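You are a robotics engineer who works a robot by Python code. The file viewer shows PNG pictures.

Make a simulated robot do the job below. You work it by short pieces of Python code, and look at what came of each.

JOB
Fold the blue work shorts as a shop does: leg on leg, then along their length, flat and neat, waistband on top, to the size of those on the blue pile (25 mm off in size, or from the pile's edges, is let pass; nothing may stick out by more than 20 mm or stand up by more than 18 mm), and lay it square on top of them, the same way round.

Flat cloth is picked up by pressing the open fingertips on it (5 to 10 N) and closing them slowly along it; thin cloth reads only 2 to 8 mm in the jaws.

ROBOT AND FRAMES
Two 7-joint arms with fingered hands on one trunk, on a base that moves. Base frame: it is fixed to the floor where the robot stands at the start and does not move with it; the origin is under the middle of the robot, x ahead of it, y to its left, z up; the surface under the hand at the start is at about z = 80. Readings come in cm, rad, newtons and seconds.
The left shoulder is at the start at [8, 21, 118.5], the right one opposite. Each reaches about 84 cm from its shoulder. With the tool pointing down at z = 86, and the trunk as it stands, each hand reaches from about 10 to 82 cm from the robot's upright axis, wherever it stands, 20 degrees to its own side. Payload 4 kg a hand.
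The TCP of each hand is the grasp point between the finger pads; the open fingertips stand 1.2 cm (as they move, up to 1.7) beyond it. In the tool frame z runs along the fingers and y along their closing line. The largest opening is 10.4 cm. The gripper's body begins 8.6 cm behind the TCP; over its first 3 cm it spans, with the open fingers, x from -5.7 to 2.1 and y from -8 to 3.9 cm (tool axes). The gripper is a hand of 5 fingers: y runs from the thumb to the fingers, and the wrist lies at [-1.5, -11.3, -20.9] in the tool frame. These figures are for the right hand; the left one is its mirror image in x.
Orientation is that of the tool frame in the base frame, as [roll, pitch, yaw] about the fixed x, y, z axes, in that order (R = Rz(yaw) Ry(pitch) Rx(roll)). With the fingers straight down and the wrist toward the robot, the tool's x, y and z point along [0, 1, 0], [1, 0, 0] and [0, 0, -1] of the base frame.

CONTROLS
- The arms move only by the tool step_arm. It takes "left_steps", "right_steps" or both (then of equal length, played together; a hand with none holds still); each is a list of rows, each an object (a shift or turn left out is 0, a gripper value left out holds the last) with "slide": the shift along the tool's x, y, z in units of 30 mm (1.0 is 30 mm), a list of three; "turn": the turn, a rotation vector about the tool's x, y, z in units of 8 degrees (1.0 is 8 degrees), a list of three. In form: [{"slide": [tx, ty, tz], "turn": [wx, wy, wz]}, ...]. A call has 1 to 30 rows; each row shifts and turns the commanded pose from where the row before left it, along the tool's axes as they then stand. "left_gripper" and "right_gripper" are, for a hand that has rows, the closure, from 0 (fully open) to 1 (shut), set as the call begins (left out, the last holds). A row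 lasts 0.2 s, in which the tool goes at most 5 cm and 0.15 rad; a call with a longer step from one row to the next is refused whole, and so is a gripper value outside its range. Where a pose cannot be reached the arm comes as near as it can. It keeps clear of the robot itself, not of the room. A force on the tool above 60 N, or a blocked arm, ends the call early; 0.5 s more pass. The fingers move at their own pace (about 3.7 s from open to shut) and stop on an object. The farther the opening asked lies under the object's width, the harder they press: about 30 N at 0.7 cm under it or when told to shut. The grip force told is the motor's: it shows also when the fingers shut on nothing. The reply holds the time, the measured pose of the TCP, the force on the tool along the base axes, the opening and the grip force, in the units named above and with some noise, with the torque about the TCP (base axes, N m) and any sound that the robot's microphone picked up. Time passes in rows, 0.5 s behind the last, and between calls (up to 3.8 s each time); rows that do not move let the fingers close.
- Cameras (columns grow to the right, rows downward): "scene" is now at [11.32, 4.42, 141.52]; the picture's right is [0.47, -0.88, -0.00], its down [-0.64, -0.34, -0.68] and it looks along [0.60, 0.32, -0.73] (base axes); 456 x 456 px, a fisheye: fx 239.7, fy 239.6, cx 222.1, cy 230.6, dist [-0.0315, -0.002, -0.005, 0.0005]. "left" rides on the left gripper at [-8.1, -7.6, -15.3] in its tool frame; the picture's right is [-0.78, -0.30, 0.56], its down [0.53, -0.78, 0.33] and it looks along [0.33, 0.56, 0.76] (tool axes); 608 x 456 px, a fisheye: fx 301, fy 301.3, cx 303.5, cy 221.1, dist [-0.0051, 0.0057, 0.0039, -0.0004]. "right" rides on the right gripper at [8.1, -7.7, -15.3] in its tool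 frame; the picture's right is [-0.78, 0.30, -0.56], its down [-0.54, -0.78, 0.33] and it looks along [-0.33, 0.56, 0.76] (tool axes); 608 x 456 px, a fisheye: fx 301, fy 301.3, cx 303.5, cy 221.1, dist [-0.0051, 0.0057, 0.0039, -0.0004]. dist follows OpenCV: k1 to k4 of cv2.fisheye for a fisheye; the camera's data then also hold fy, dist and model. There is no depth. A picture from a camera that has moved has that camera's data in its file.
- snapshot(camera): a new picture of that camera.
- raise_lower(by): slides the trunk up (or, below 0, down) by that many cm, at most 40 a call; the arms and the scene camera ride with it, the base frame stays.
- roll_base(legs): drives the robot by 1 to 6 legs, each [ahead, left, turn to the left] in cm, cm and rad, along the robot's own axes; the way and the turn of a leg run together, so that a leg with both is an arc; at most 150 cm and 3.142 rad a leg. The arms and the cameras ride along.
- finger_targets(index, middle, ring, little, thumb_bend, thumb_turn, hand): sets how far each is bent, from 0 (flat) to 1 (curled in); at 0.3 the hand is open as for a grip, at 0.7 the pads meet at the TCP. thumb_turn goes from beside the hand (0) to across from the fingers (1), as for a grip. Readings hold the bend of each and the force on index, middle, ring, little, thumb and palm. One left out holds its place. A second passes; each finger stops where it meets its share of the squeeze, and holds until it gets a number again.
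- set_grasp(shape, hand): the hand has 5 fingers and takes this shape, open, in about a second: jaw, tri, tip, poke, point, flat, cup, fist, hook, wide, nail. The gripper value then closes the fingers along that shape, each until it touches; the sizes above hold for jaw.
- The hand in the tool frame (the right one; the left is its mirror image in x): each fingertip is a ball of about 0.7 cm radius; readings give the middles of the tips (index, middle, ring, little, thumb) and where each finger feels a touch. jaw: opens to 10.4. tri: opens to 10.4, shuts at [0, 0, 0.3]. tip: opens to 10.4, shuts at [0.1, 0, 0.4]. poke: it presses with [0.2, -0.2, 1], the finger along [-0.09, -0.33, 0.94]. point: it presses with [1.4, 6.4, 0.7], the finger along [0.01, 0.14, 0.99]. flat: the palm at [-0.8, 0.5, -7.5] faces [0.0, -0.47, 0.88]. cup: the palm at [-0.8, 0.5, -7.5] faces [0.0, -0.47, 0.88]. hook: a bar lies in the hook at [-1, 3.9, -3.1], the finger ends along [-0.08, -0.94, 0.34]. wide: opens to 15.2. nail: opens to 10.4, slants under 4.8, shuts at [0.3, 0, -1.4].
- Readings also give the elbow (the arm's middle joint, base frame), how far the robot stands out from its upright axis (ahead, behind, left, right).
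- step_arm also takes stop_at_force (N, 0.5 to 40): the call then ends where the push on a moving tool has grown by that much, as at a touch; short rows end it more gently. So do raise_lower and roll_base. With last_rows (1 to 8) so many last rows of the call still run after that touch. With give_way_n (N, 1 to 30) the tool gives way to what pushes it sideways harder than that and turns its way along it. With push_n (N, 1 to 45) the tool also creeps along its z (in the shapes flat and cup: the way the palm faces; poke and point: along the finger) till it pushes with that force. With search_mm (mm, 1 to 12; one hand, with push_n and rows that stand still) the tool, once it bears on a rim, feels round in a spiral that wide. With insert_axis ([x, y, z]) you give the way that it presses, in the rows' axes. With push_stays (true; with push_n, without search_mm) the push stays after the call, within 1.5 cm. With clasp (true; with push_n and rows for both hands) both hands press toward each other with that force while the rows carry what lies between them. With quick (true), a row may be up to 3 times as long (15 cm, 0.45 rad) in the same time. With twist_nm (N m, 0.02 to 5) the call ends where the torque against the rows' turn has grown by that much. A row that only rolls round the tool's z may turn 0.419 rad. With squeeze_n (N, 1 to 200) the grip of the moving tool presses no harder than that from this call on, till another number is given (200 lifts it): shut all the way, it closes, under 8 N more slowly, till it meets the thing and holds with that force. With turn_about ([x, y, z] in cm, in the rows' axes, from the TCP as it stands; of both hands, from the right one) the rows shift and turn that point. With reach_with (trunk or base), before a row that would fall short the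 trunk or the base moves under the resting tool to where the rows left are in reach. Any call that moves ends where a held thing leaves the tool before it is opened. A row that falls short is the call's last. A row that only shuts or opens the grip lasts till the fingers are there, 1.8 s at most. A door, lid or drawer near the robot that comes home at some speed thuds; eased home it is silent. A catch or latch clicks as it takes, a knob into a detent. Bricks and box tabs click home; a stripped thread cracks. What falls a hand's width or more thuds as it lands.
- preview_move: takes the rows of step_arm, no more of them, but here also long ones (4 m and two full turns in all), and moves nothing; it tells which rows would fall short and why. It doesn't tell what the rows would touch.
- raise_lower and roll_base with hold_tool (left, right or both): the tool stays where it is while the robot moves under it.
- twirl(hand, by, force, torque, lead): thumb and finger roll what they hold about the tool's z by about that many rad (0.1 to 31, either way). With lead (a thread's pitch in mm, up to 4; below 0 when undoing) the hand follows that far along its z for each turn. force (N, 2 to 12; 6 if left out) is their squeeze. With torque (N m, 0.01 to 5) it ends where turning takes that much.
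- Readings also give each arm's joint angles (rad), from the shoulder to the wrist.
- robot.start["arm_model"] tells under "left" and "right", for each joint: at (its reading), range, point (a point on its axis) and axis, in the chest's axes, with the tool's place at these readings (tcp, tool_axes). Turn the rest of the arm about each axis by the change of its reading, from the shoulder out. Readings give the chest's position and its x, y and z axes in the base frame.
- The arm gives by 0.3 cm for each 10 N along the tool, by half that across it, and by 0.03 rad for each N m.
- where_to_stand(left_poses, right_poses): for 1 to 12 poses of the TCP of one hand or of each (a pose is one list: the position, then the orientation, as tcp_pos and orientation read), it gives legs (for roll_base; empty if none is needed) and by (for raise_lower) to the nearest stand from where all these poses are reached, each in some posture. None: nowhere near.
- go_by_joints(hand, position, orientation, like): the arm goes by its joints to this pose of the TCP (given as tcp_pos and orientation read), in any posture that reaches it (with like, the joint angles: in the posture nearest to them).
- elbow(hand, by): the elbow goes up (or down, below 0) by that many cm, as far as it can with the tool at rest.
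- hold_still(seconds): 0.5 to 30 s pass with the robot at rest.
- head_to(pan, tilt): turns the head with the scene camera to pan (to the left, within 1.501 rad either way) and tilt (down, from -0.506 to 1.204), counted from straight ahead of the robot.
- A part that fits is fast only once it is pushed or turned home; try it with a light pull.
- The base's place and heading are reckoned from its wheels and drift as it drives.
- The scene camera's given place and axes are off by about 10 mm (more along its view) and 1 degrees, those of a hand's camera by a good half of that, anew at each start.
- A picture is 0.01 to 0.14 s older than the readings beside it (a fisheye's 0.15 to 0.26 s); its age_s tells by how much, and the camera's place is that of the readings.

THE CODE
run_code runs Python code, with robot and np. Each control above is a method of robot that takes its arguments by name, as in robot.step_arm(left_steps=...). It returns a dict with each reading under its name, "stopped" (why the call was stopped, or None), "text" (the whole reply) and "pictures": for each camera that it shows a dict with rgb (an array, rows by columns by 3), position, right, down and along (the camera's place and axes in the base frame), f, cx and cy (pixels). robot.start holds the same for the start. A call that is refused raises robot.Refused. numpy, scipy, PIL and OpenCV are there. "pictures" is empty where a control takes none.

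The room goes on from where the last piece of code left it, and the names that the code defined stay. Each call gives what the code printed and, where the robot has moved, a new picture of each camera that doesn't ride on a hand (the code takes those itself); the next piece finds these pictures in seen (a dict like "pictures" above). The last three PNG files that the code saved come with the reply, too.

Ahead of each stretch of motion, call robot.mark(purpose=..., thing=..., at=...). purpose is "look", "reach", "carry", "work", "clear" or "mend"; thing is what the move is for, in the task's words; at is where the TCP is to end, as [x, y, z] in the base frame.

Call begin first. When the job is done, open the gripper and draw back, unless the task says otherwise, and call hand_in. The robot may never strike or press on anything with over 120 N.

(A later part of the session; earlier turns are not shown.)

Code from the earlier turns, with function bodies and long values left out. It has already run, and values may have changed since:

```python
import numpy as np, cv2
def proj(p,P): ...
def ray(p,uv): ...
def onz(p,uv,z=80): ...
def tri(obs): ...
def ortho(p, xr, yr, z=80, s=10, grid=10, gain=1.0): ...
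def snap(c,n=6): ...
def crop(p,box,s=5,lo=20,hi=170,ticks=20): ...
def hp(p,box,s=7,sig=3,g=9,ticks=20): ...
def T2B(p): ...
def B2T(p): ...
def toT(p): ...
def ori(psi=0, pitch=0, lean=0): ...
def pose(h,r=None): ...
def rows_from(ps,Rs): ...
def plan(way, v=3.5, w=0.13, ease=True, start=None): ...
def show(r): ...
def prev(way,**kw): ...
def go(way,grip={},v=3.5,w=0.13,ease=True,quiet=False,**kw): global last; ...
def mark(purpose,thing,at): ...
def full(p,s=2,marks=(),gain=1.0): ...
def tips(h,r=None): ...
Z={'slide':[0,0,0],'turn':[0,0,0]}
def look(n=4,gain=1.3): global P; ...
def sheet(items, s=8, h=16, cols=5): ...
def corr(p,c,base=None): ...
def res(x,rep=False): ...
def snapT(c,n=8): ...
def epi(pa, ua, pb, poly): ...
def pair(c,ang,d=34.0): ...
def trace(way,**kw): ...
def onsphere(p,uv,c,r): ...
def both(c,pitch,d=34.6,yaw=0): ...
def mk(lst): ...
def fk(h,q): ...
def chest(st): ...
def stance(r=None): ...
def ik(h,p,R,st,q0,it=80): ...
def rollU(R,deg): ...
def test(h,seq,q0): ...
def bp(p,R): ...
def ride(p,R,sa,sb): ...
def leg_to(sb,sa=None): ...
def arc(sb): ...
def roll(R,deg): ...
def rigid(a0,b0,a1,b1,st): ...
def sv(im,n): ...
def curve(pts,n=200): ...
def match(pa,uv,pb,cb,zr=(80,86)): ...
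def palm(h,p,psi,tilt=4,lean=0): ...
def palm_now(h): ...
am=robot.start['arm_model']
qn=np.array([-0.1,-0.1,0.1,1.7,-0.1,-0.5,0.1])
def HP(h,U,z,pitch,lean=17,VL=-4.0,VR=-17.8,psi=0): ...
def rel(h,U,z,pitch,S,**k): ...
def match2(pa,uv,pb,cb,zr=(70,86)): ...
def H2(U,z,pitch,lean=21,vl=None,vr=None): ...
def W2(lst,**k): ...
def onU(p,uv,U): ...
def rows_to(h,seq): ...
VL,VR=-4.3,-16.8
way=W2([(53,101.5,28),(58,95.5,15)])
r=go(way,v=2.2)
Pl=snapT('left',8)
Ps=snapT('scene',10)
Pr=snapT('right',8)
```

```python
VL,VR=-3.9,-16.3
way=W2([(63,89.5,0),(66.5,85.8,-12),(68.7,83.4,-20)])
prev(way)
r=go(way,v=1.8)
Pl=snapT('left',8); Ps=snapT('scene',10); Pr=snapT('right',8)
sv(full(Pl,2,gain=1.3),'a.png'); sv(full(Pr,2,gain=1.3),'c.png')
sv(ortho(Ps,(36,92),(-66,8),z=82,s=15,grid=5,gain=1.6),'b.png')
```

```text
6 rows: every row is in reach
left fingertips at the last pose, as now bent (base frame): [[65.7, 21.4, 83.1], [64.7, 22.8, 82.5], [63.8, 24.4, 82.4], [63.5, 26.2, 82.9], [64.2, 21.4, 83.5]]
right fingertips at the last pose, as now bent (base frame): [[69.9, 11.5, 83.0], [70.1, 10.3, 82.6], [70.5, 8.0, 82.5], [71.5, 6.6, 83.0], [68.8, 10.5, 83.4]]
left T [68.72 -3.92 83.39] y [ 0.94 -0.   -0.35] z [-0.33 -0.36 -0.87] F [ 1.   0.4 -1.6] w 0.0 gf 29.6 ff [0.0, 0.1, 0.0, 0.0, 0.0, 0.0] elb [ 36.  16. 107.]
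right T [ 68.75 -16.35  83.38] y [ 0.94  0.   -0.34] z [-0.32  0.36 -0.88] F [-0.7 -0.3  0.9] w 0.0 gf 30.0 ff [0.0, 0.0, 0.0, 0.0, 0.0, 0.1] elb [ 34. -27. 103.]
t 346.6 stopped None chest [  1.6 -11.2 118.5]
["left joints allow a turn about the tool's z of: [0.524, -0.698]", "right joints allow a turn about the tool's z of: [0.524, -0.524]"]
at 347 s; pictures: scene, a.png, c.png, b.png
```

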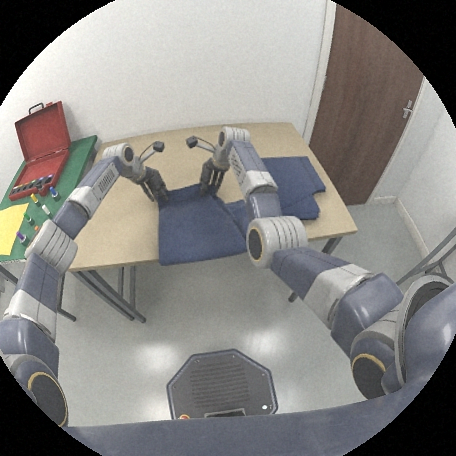

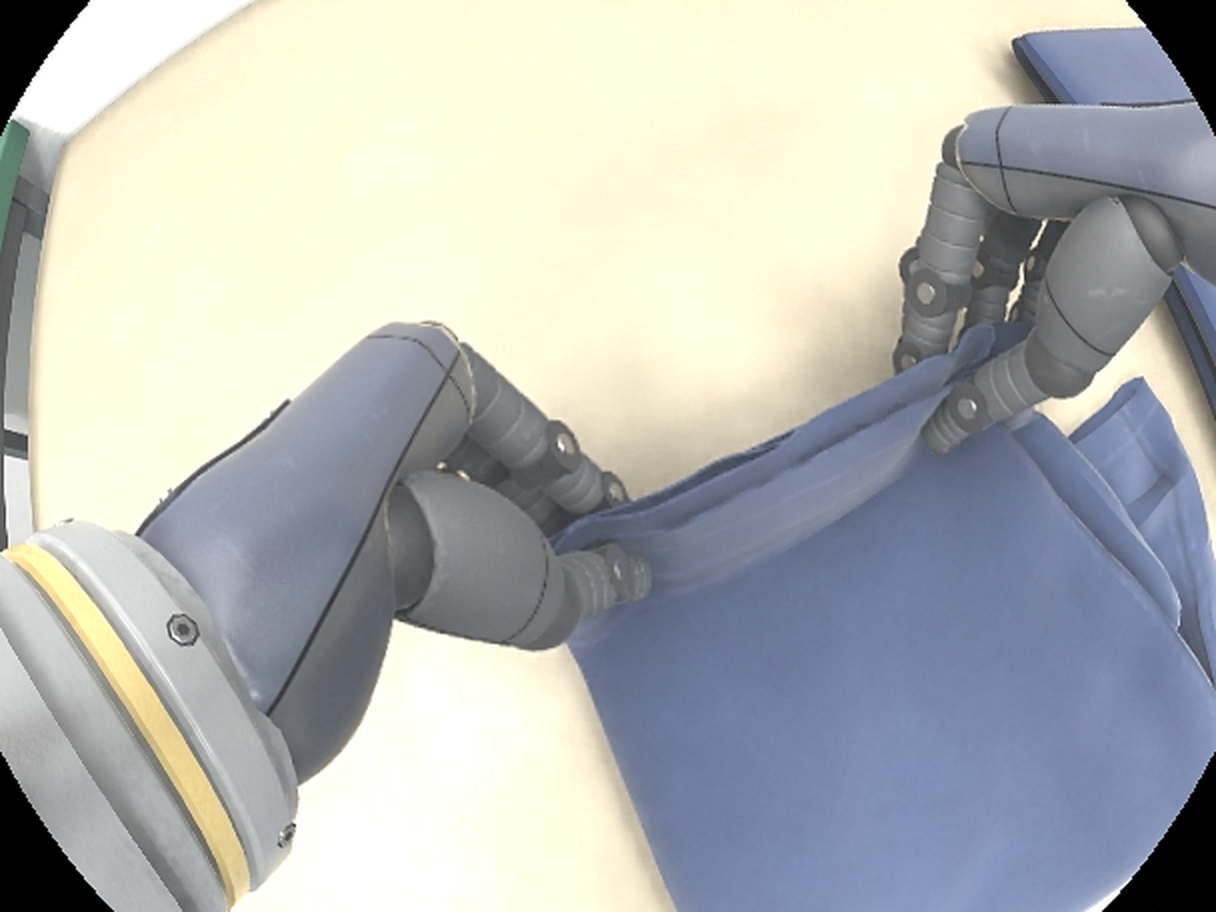

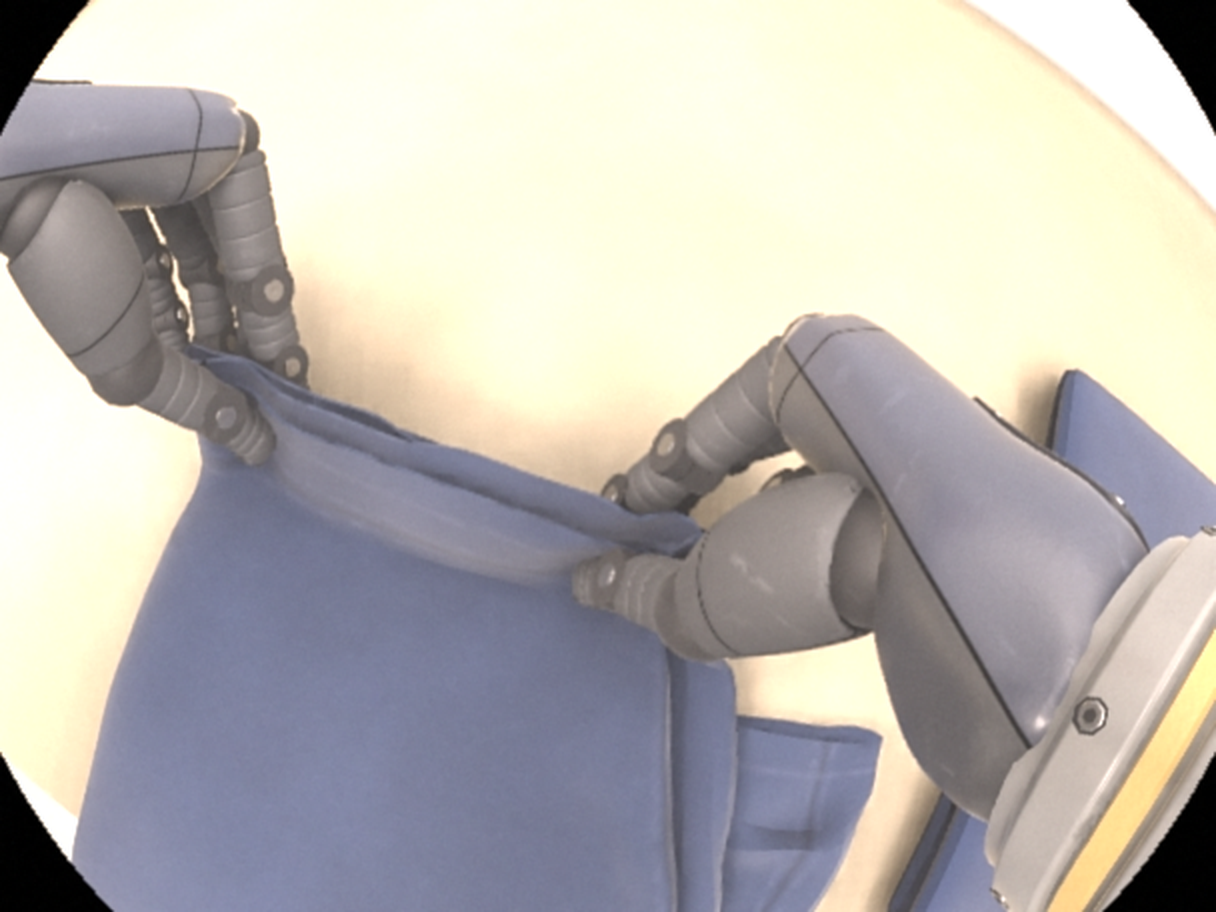

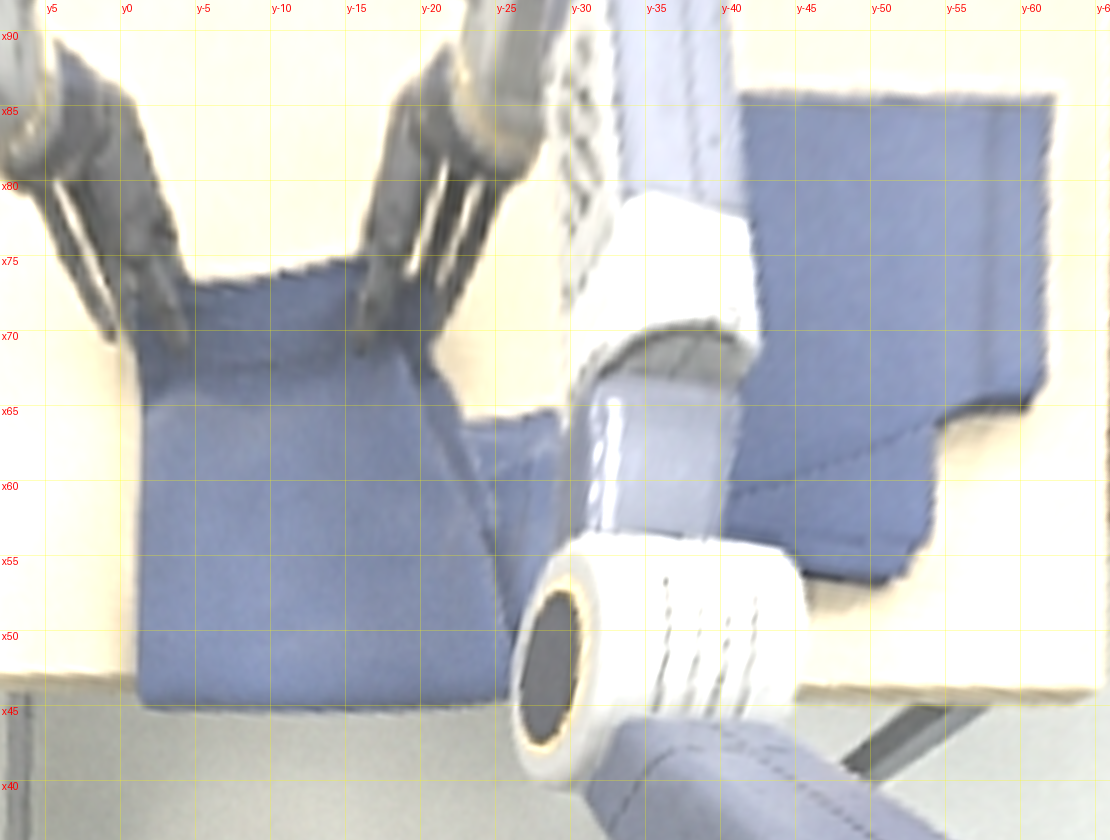

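```python
mark('clear','waistband of the blue work shorts',(70,VL,92))
r=robot.step_arm(left_steps=[Z]*4,right_steps=[Z]*4,left_gripper=0.64,right_gripper=0.64); last=r
way=W2([(71,86,-12),(70,92,5)])
r=go(way,v=1.8)
Pl=snapT('left',8); Ps=snapT('scene',10); Pr=snapT('right',8)
sv(full(Pl,2,gain=1.3),'a.png'); sv(full(Pr,2,gain=1.3),'c.png')
sv(ortho(Ps,(36,92),(-66,8),z=82,s=15,grid=5,gain=1.6),'b.png')
```

```text
left T [69.95 -3.85 92.02] y [1.   0.   0.09] z [ 0.08 -0.36 -0.93] F [-0.1 -0.4 -0.6] w 3.74 gf 0.1 ff [0.1, 0.1, 0.0, 0.0, 0.0, 0.0] elb [ 33.  23. 106.]
right T [ 69.95 -16.25  92.05] y [ 1.   -0.01  0.08] z [ 0.08  0.35 -0.93] F [-0.4  0.5  0.8] w 3.71 gf 0.1 ff [0.1, 0.1, 0.0, 0.0, 0.0, 0.0] elb [ 30. -27.  97.]
t 350.4 stopped None chest [  1.6 -11.2 118.4]
["left joints allow a turn about the tool's z of: [1.396, -1.571]", "right joints allow a turn about the tool's z of: [1.396, -1.396]"]
at 350 s; pictures: scene, a.png, c.png, b.png
```

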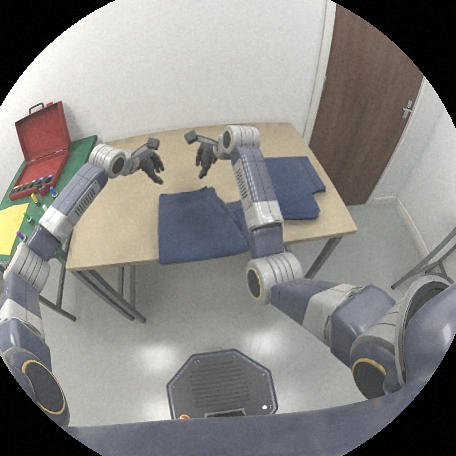

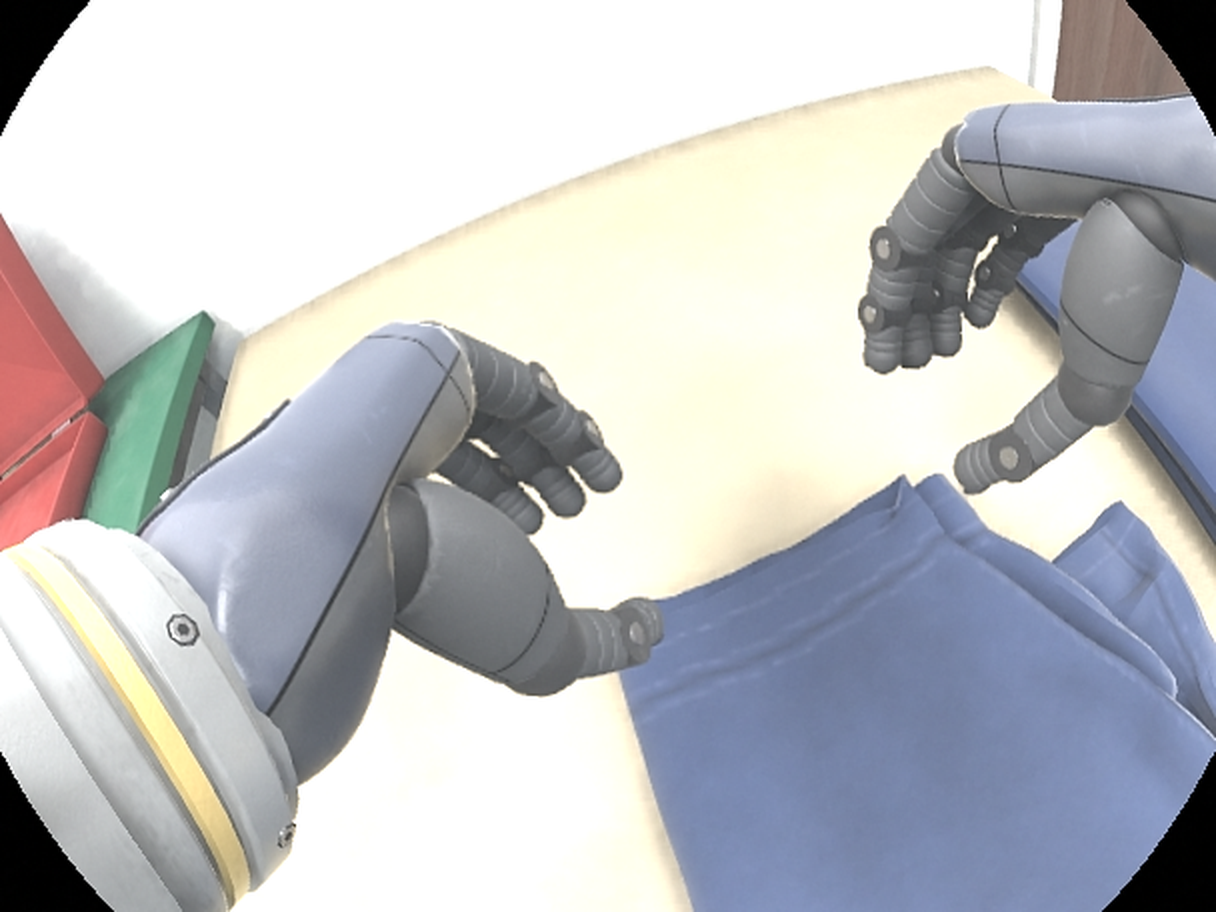

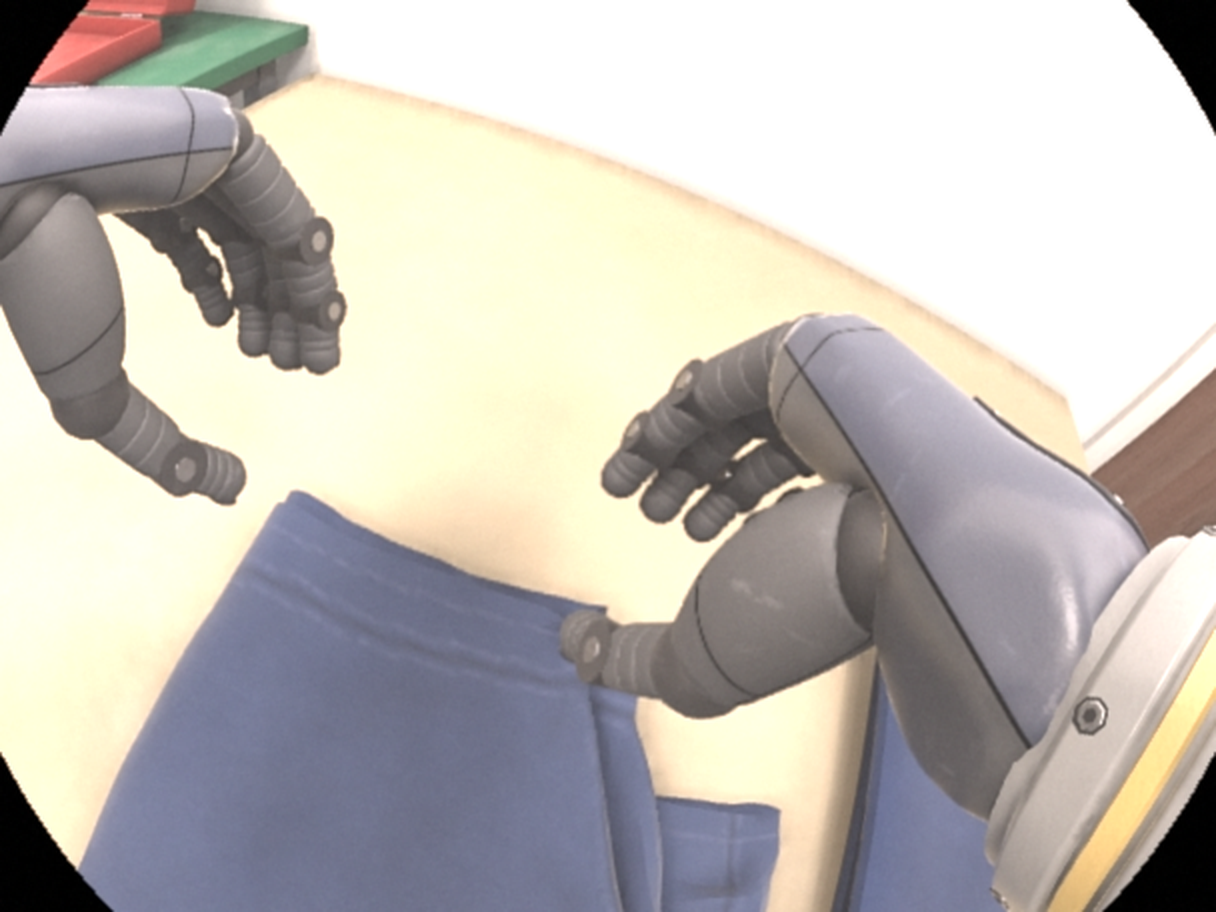

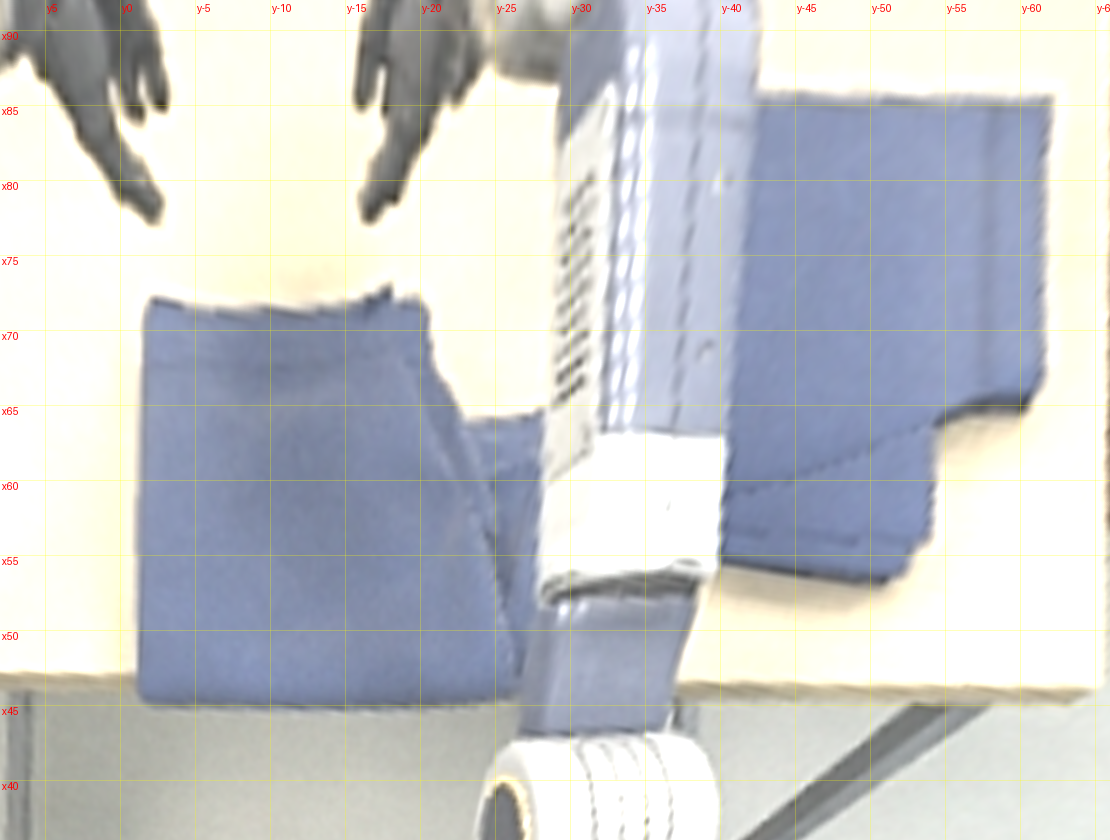

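```python
import itertools,time
rg=np.array(am['left']['range'])
o=ik('right',*HP('right',60,90,20),stance(),qn); print([type(x) for x in o],o)
def wristpos(h,p,R): return np.array(p)+R@np.array([1.5 if h=='left' else -1.5,-11.3,-20.9])
def shoulder(h,S):
    a=np.radians(S[2]); s=21 if h=='left' else -21
    return np.array([S[0]+7.7*np.cos(a)-s*np.sin(a),S[1]+7.7*np.sin(a)+s*np.cos(a),S[3]])
def evalpose(h,p,R,S):
    W=wristpos(h,p,R); Sh=shoulder(h,S); d=np.linalg.norm(W-Sh)
    ax=R@np.array([0,0.47,0.883]); u=(W-Sh)/d
    ang=np.degrees(np.arccos(ax@u))
    return d,ang
lay=[(-64,110,10),(-55,102,20),(-45,93,32),(-36,85,42)]
res=[]
for U in (22,26,30):
  for V in range(-35,11,5):
    for hd in range(-80,1,10):
      for cz in (118,126):
        S=(U,V,hd,cz)
        for ll,lr in ((10,-10),(0,-20),(-10,-30),(-20,-40)):
            ds=[];an=[]
            for h,u,le in (('left',81.2,ll),('right',62.2,lr)):
                for v,z,pt in lay:
                    d,a=evalpose(h,(u,v,z),ori(-90,pt,le),S); ds.append(d); an.append(a)
            res.append((max(an)+3*max(0,max(ds)-55)+3*max(0,33-min(ds)),S,ll,lr,round(max(ds),1),round(min(ds),1),np.round(an)))
res.sort(key=lambda x:x[0])
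for key in ((10,-10),(0,-20),(-10,-30),(-20,-40)):
    for x in [x for x in res if (x[2],x[3])==key][:4]: print(x)
```

```text
[<class 'numpy.ndarray'>, <class 'numpy.float64'>, <class 'float'>, <class 'numpy.ndarray'>, <class 'numpy.ndarray'>] (array([-0.20569949,  0.33410861, -0.00245195,  1.6919875 ,  0.0711389 ,
       -0.9974704 ,  0.25178456]), np.float64(2.042810365310288e-14), 2.258778835836978e-16, array([[  9.28829388, -32.32188336, 125.42      ],
       [  9.30739374, -32.31100731, 118.41999879],
       [ 12.22474155, -31.71117027, 109.92921689],
       [ 17.18004668, -30.67776196,  89.44802752],
       [ 24.73637074, -29.09812066,  95.48975742],
       [ 42.64640043, -25.35683   , 104.50922972],
       [ 48.43241363, -23.7166126 , 100.92298681]]), array([[ 7.69000000e+00, -2.11500000e+01,  7.00000000e+00],
       [ 7.70907837e+00, -2.11390863e+01, -1.20761847e-06],
       [ 1.06252374e+01, -2.05334961e+01, -8.49078311e+00],
       [ 1.55784945e+01, -1.94903158e+01, -2.89719725e+01],
       [ 2.31316882e+01, -1.78957732e+01, -2.29302426e+01],
       [ 4.10343036e+01, -1.41191635e+01, -1.39107703e+01],
       [ 4.68170703e+01, -1.24675368e+01, -1.74970132e+01]]))
(np.float64(79.18419028075442), (30, -5, -70, 126), 10, -10, np.float64(55.8), np.float64(44.8), array([69., 59., 60., 73., 64., 58., 64., 77.]))
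(np.float64(83.6394247466753), (30, -5, -70, 118), 10, -10, np.float64(56.7), np.float64(41.5), array([75., 66., 64., 75., 71., 64., 67., 79.]))
(np.float64(83.90689699796194), (30, -10, -70, 118), 10, -10, np.float64(52.9), np.float64(39.4), array([78., 69., 69., 81., 74., 68., 73., 84.]))
(np.float64(84.17383430191055), (30, -5, -80, 126), 10, -10, np.float64(57.3), np.float64(43.5), array([70., 62., 64., 77., 63., 57., 61., 74.]))
(np.float64(69.75504297146863), (30, -5, -70, 126), 0, -20, np.float64(53.7), np.float64(41.8), array([62., 49., 49., 65., 54., 46., 54., 70.]))
(np.float64(69.87493709830645), (30, -5, -80, 126), 0, -20, np.float64(55.0), np.float64(40.4), array([63., 51., 54., 70., 53., 45., 51., 66.]))
(np.float64(70.72120482338862), (30, -5, -70, 118), 0, -20, np.float64(54.6), np.float64(38.3), array([70., 57., 52., 66., 62., 53., 57., 71.]))
(np.float64(71.53936880376865), (30, 0, -80, 126), 0, -20, np.float64(57.6), np.float64(42.5), array([62., 49., 48., 64., 52., 42., 46., 61.]))
(np.float64(57.9197266508232), (30, 0, -80, 126), -10, -30, np.float64(55.5), np.float64(40.0), array([55., 38., 37., 57., 42., 29., 37., 55.]))
(np.float64(61.6917399192317), (30, 0, -70, 126), -10, -30, np.float64(56.0), np.float64(41.9), array([55., 37., 32., 52., 42., 30., 39., 59.]))
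(np.float64(62.998504584983394), (30, -5, -80, 126), -10, -30, np.float64(53.4), np.float64(37.7), array([56., 40., 42., 63., 43., 33., 42., 60.]))
(np.float64(63.538991219621394), (26, -5, -70, 126), -10, -30, np.float64(54.9), np.float64(42.1), array([56., 41., 41., 59., 44., 36., 46., 64.]))
(np.float64(51.347954434494504), (30, 0, -80, 126), -20, -40, np.float64(53.8), np.float64(38.2), array([49., 28., 26., 51., 32., 17., 30., 51.]))
(np.float64(55.10580248051144), (30, 0, -70, 126), -20, -40, np.float64(54.5), np.float64(40.3), array([49., 28., 21., 46., 32., 17., 33., 55.]))
(np.float64(56.6421710754857), (26, 0, -80, 126), -20, -40, np.float64(56.7), np.float64(40.8), array([50., 30., 29., 52., 33., 19., 31., 51.]))
(np.float64(56.993877363539), (30, 5, -80, 126), -20, -40, np.float64(57.6), np.float64(41.2), array([49., 28., 20., 45., 33., 15., 24., 46.]))
at 350 s; pictures: none, as the robot has not moved
```

```python
VL,VR=-4.3,-22.5
LL,LR=0,-20
def G2(lst,vl=None,vr=None):
    return {'left':[((U,VL if vl is None else vl,z),ori(0,pt,LL)) for U,z,pt in lst],'right':[((U,VR if vr is None else vr,z),ori(0,pt,LR)) for U,z,pt in lst]}
prev(G2([(55,93,25),(44,90,45),(42,83,58),(46,81.5,62)]))
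for h in ('left','right'):
    test(h,[(p,R,stance()) for p,R in G2([(55,93,25),(44,90,45),(42,83,58),(46,81.5,62),(46,95,40),(50,112,15)])[h]],last[h+'_joint angles'])
```

```text
13 rows: every row is in reach
left fingertips at the last pose, as now bent (base frame): [[46.0, 13.2, 83.6], [45.3, 14.8, 83.6], [44.4, 16.1, 83.8], [42.9, 17.2, 84.5], [43.4, 12.8, 78.9]]
right fingertips at the last pose, as now bent (base frame): [[52.1, -2.5, 83.6], [53.2, -3.8, 83.3], [54.0, -5.3, 83.2], [54.2, -7.1, 83.7], [50.2, -3.9, 78.9]]
left [55. -4. 93.] (np.float64(1.6400258170938644), np.float64(-11.156756487405541), np.float64(-0.11301222600255151), np.float64(118.42)) err 0.0 0.00 q [ 0.6  0.7 -1.4  1.9 -0.2 -1.3  1. ] elb [24. 22. 95.] wr(rob) [ 34.   8. -11.] cam(rob) [ 40.  -1. -15.]
left [44. -4. 90.] (np.float64(1.6400258170938644), np.float64(-11.156756487405541), np.float64(-0.11301222600255151), np.float64(118.42)) err 0.0 0.00 q [ 1.   0.7 -2.4  2.1 -1.  -1.5  1.6] elb [20. 27. 96.] wr(rob) [ 20.   8. -22.] cam(rob) [ 26.  -1. -23.]
left [42. -4. 83.] (np.float64(1.6400258170938644), np.float64(-11.156756487405541), np.float64(-0.11301222600255151), np.float64(118.42)) err 1.2 0.03 q [ 0.9  0.6 -2.5  1.7 -1.3 -1.7  2. ] elb [21. 25. 95.] wr(rob) [ 17.   8. -34.] cam(rob) [ 23.  -1. -34.]
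left [46. -4. 82.] (np.float64(1.6400258170938644), np.float64(-11.156756487405541), np.float64(-0.11301222600255151), np.float64(118.42)) err 0.0 0.00 q [ 1.   0.5 -2.5  1.5 -1.4 -1.5  2.1] elb [18. 24. 94.] wr(rob) [ 21.   8. -37.] cam(rob) [ 27.  -1. -36.]
left [46. -4. 95.] (np.float64(1.6400258170938644), np.float64(-11.156756487405541), np.float64(-0.11301222600255151), np.float64(118.42)) err 0.0 0.00 q [ 1.   0.6 -2.1  2.2 -0.8 -1.4  1.2] elb [17. 25. 94.] wr(rob) [ 22.   8. -15.] cam(rob) [ 29.  -1. -17.]
left [ 50.  -4. 112.] (np.float64(1.6400258170938644), np.float64(-11.156756487405541), np.float64(-0.11301222600255151), np.float64(118.42)) err 0.0 0.00 q [ 0.6  1.8 -1.2  2.   1.  -1.6  1.4] elb [ 34.  27. 124.] wr(rob) [32.  8. 11.] cam(rob) [37. -1.  6.]
right [ 55. -22.  93.] (np.float64(1.6400258170938644), np.float64(-11.156756487405541), np.float64(-0.11301222600255151), np.float64(118.42)) err 0.0 0.00 q [-0.3  0.2  0.2  2.   0.3 -1.   0. ] elb [ 12. -31.  88.] wr(rob) [ 35. -20. -13.] cam(rob) [ 39.  -9. -13.]
right [ 44. -22.  90.] (np.float64(1.6400258170938644), np.float64(-11.156756487405541), np.float64(-0.11301222600255151), np.float64(118.42)) err 0.0 0.00 q [-0.4 -0.5  0.2  2.1  0.4 -0.1 -0.1] elb [ -7. -38.  94.] wr(rob) [ 21. -20. -23.] cam(rob) [ 25.  -9. -22.]
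right [ 42. -22.  83.] (np.float64(1.6400258170938644), np.float64(-11.156756487405541), np.float64(-0.11301222600255151), np.float64(118.42)) err 0.0 0.00 q [-0.6 -0.6  0.2  1.7  0.3  0.6 -0. ] elb [ -6. -42.  94.] wr(rob) [ 18. -20. -35.] cam(rob) [ 22.  -9. -33.]
right [ 46. -22.  82.] (np.float64(1.6400258170938644), np.float64(-11.156756487405541), np.float64(-0.11301222600255151), np.float64(118.42)) err 0.0 0.00 q [-0.7 -0.4  0.3  1.5  0.2  0.6  0.1] elb [ -2. -41.  92.] wr(rob) [ 22. -20. -38.] cam(rob) [ 26.  -9. -36.]
right [ 46. -22.  95.] (np.float64(1.6400258170938644), np.float64(-11.156756487405541), np.float64(-0.11301222600255151), np.float64(118.42)) err 0.0 0.00 q [-0.4 -0.4  0.2  2.2  0.3 -0.5  0.1] elb [ -2. -36.  91.] wr(rob) [ 23. -20. -16.] cam(rob) [ 28.  -9. -15.]
right [ 50. -22. 112.] (np.float64(1.6400258170938644), np.float64(-11.156756487405541), np.float64(-0.11301222600255151), np.float64(118.42)) err 0.0 0.00 q [ 0.3  0.9 -0.4  2.1  0.5 -1.9  0.6] elb [ 31. -39.  99.] wr(rob) [ 32. -20.   9.] cam(rob) [37. -9.  8.]
at 350 s; pictures: scene
```

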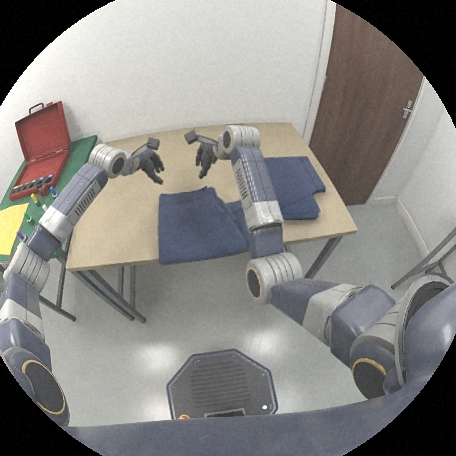

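```python
mark('reach','fold of the folded blue work shorts',(46,VL,81.5))
r=robot.roll_base(legs=[arc((-7.5,-12.5,0,118.4))]); last=r; print(stance())
way=G2([(50,92.5,30),(42,89,50),(39.5,84,62)])
prev(way)
r=go(way,grip={'left':0.15,'right':0.15})
print(np.round(last['left_joint angles'],2),np.round(last['right_joint angles'],2))
Pl=snapT('left',8); Ps=snapT('scene',10); Pr=snapT('right',8)
sv(full(Pl,2,gain=1.3),'a.png'); sv(full(Pr,2,gain=1.3),'c.png')
sv(ortho(Ps,(36,92),(-66,8),z=82.5,s=15,grid=5,gain=1.6),'b.png')
```

```text
(np.float64(-7.72193972531069), np.float64(-12.518887605481115), np.float64(-0.11301222600255151), np.float64(118.43))
10 rows: every row is in reach
left fingertips at the last pose, as now bent (base frame): [[39.9, 10.8, 86.1], [39.3, 12.4, 86.1], [38.4, 13.8, 86.3], [36.9, 14.9, 87.0], [37.3, 10.4, 81.5]]
right fingertips at the last pose, as now bent (base frame): [[46.1, -4.9, 86.2], [47.2, -6.2, 85.9], [48.0, -7.7, 85.8], [48.2, -9.5, 86.3], [44.1, -6.3, 81.4]]
left T [39.53 -4.31 84.  ] y [0.47 0.   0.88] z [ 0.88 -0.   -0.47] F [-0.6  0.1  0.7] w 8.99 gf 0.0 ff [0.0, 0.0, 0.1, 0.1, 0.0, 0.0] elb [ 9. 24. 95.]
right T [ 39.56 -22.47  84.01] y [ 0.47 -0.    0.88] z [ 0.83  0.34 -0.44] F [0.9 0.6 3.8] w 8.54 gf 0.0 ff [0.0, 0.1, 0.0, 0.0, 0.0, 0.0] elb [ -8. -45.  92.]
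t 355.5 stopped None chest [ -8.  -12.6 118.5]
["left joints allow a turn about the tool's z of: [5.236, -4.363]", "right joints allow a turn about the tool's z of: [2.443, -1.571]"]
[ 0.96  0.62 -2.38  1.57 -1.37 -1.41  2.05] [-1.07 -0.43  0.52  1.57  0.62  0.59 -0.22]
at 356 s; pictures: scene, a.png, c.png, b.png
```

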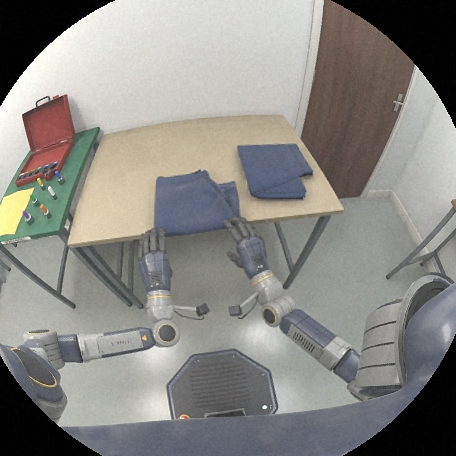

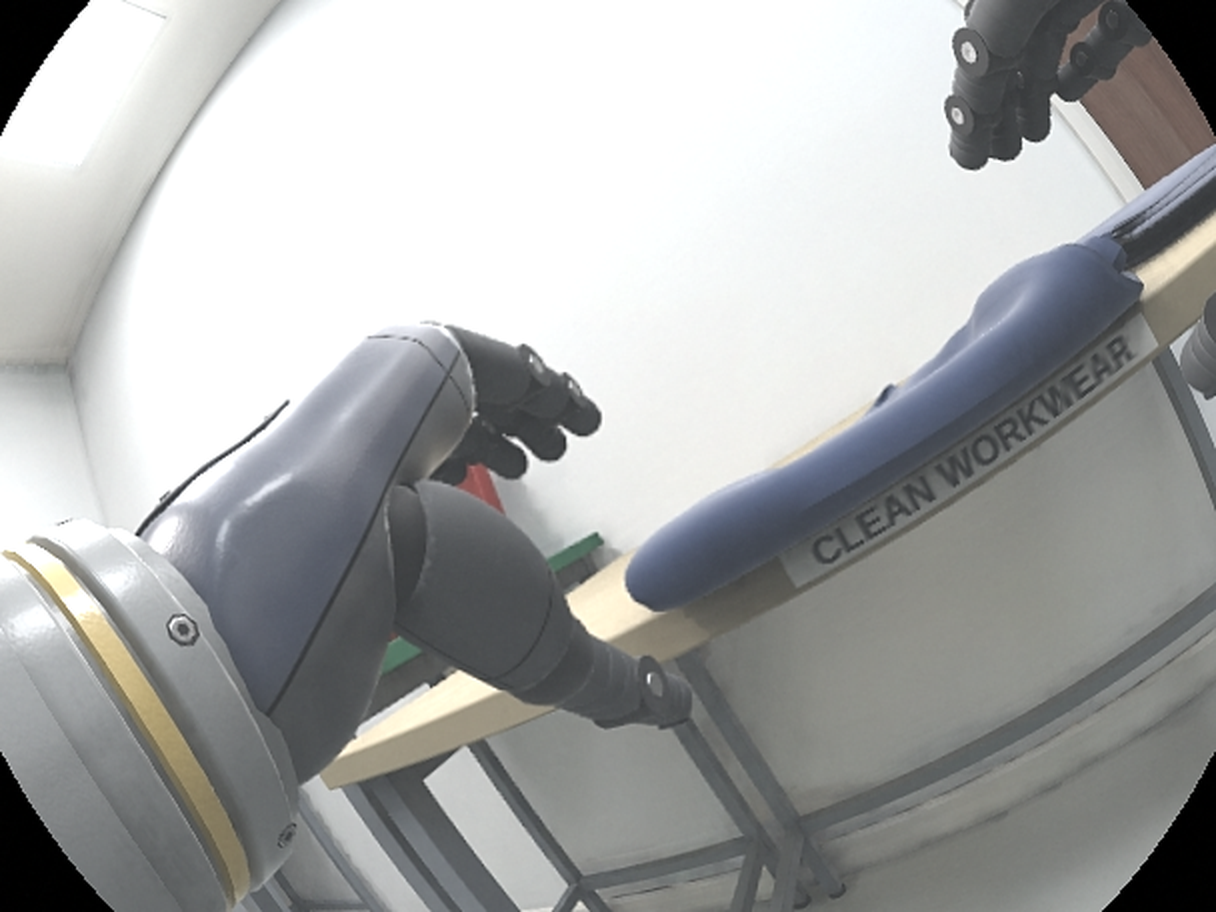

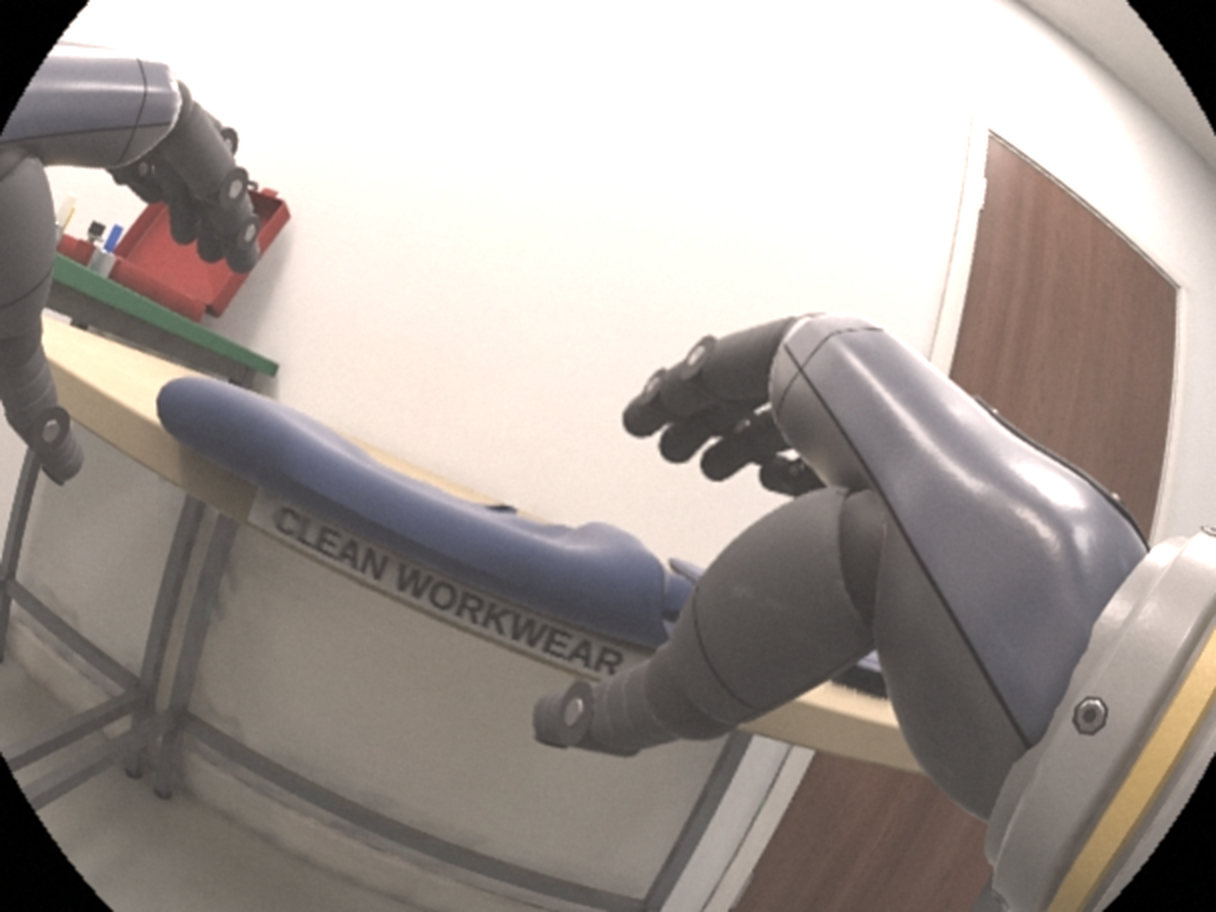

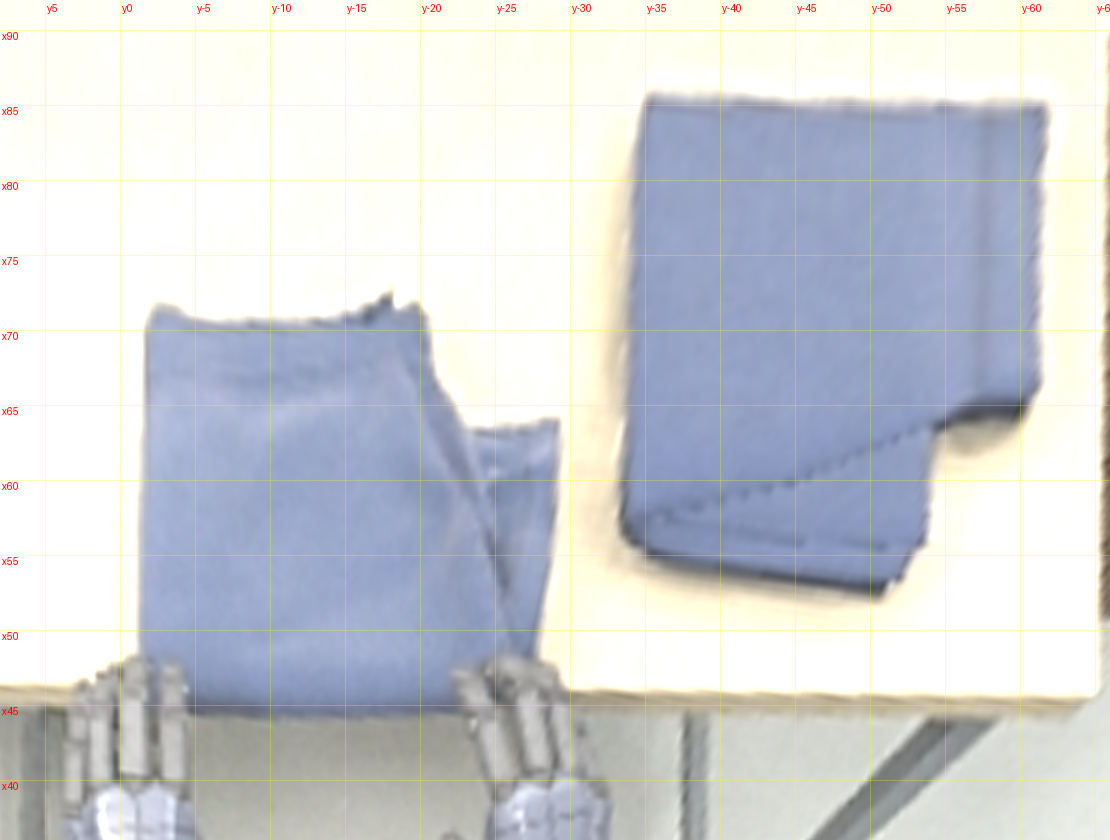

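```python
sv(crop(Pl,(450,90,608,220),s=7,lo=20,hi=190),'a.png')
sv(crop(Pr,(240,235,380,350),s=7,lo=20,hi=140),'b.png')
print('left corner',tri([(Pl,(313,291)),(Pr,(79,201))]))
print('table edge',tri([(Pl,(390,278)),(Pr,(129,245))]), tri([(Pl,(398,294)),(Pr,(124,260))]))
def sil(p,uv,V):
    d=np.array(ray(p,uv)); return d
for nm,p,uvs in (('L',Pl,[(350,253),(400,230),(450,196),(500,140),(520,128),(345,301),(400,269),(470,222),(540,168)]),('R',Pr,[(100,189),(150,208),(200,238),(250,259),(300,261),(100,227),(150,252),(220,285),(320,324)])):
    print(nm,p['position'])
    for uv in uvs: print('  ',uv,np.round(onU(p,uv,46.5),1),np.round(onU(p,uv,48),1))
```

```text
left corner (array([44.39715022, -2.18151081, 82.08795551]), [array([2.8, 3.1]), array([ 0.8, -3.8])])
table edge (array([47.05012471, -7.59734447, 79.84519974]), [array([-0.3, -0.4]), array([-0.2,  0.5])]) (array([47.53604375, -7.38068013, 78.17644676]), [array([-0.5, -0.8]), array([-0.3,  0.8])])
L [ 21.90509707 -12.62866247  84.47824495]
   (350, 253) [46.5 -5.9 83.5] [48.  -5.5 83.4]
   (400, 230) [ 46.5 -10.5  82.9] [ 48.  -10.4  82.8]
   (450, 196) [ 46.5 -15.4  83. ] [ 48.  -15.6  82.9]
   (500, 140) [ 46.5 -21.7  84.4] [ 48.  -22.2  84.4]
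   (520, 128) [ 46.5 -23.9  84.2] [ 48.  -24.6  84.2]
   (345, 301) [46.5 -3.2 80.1] [48.  -2.7 79.8]
   (400, 269) [46.5 -8.8 80.1] [48.  -8.6 79.9]
   (470, 222) [ 46.5 -15.8  80.3] [ 48.  -15.9  80.1]
   (540, 168) [ 46.5 -23.5  80.6] [ 48.  -24.2  80.4]
R [ 21.26872102 -19.98292276  85.26226099]
   (100, 189) [46.5 -2.6 83.4] [48.  -1.5 83.3]
   (150, 208) [46.5 -8.5 83.9] [48.  -7.8 83.8]
   (200, 238) [ 46.5 -13.9  83.3] [ 48.  -13.6  83.2]
   (250, 259) [ 46.5 -18.6  83.3] [ 48.  -18.5  83.2]
   (300, 261) [ 46.5 -22.5  84.8] [ 48.  -22.7  84.8]
   (100, 227) [46.5 -4.2 80.2] [48.  -3.3 79.9]
   (150, 252) [ 46.5 -10.1  80.3] [48.  -9.5 80. ]
   (220, 285) [ 46.5 -17.   80.3] [ 48.  -16.9  80. ]
   (320, 324) [ 46.5 -26.2  80.3] [ 48.  -26.6  80. ]
at 356 s; pictures: a.png, b.png
```

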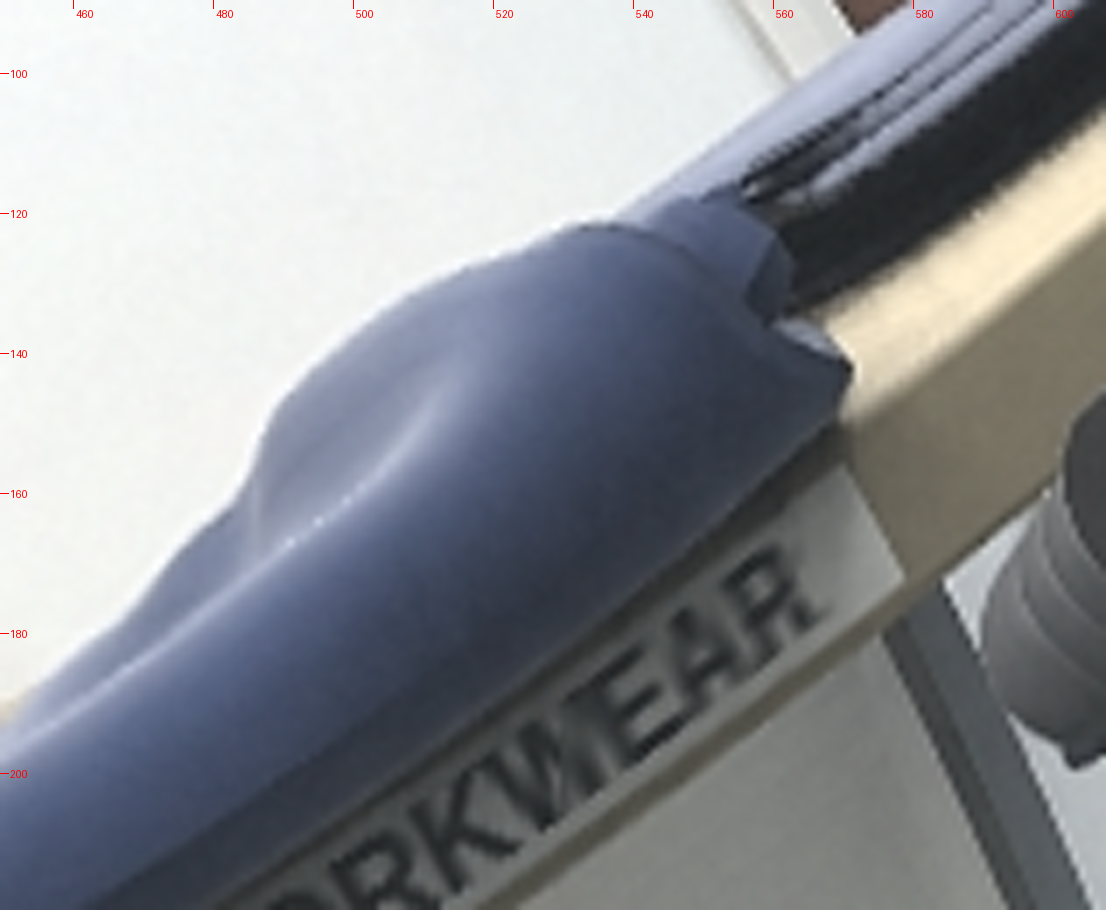

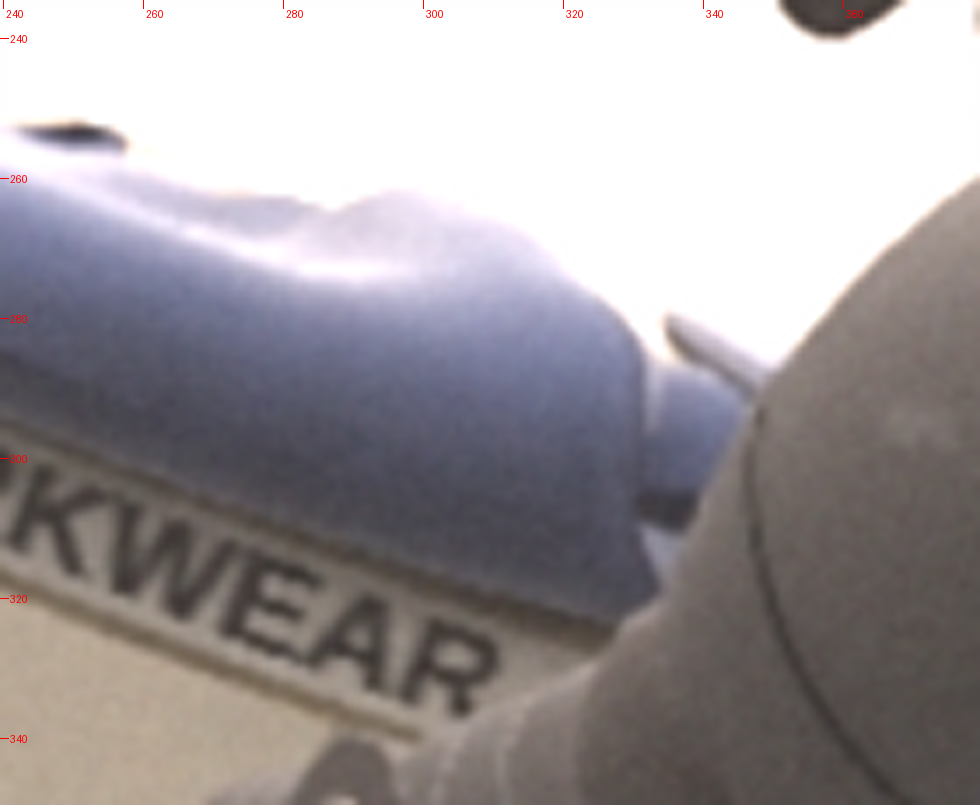

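```python
VL,VR=-4.5,-22.6
RLg=ori(0,62,LL); RRg=ori(0,62,LR)
r=go({'left':[((43.5,VL,82.3),RLg),((47.0,VL,82.2),RLg)],'right':[((43.5,VR,82.6),RRg),((47.2,VR,82.6),RRg)]},grip={'left':0.42,'right':0.40},v=1.8,quiet=True)
print(np.round(tips('left'),1),np.round(tips('right'),1))
pl=pose('left')[0]
sl=[pl+(np.array([47.2,VL,82.5])-pl)*min(1,k/8) for k in range(1,11)]
r=robot.step_arm(left_steps=rows_to('left',sl),left_gripper=1.0); last=r; show(r)
look(3,1.5)
```

```text
[[49.1 -5.1 85.3]
 [49.1 -3.3 85.3]
 [48.9 -1.7 85.5]
 [47.9 -0.1 86.2]
 [45.5 -4.5 78.7]] [[ 49.1 -21.9  85.8]
 [ 49.6 -23.6  85.5]
 [ 49.8 -25.2  85.5]
 [ 49.4 -26.9  85.8]
 [ 45.6 -22.5  78.9]]
left T [47.13 -4.49 82.45] y [ 0.47 -0.    0.88] z [ 0.88  0.   -0.47] F [0.1 0.4 0.3] w 0.0 gf 29.9 ff [0.1, 0.1, 0.1, 0.1, 0.1, 0.0] elb [12. 22. 94.]
right T [ 47.2  -22.62  82.51] y [ 0.47 -0.    0.88] z [ 0.83  0.34 -0.44] F [ 1.7 -0.8  3.1] w 6.16 gf 0.1 ff [0.1, 0.1, 0.1, 0.0, 0.0, 0.0] elb [ -2. -41.  89.]
t 361.6 stopped None chest [ -7.9 -12.6 118.5]
["left joints allow a turn about the tool's z of: [2.269, -1.745]"]
at 362 s; pictures: scene, a.png, b.png, c.png
```

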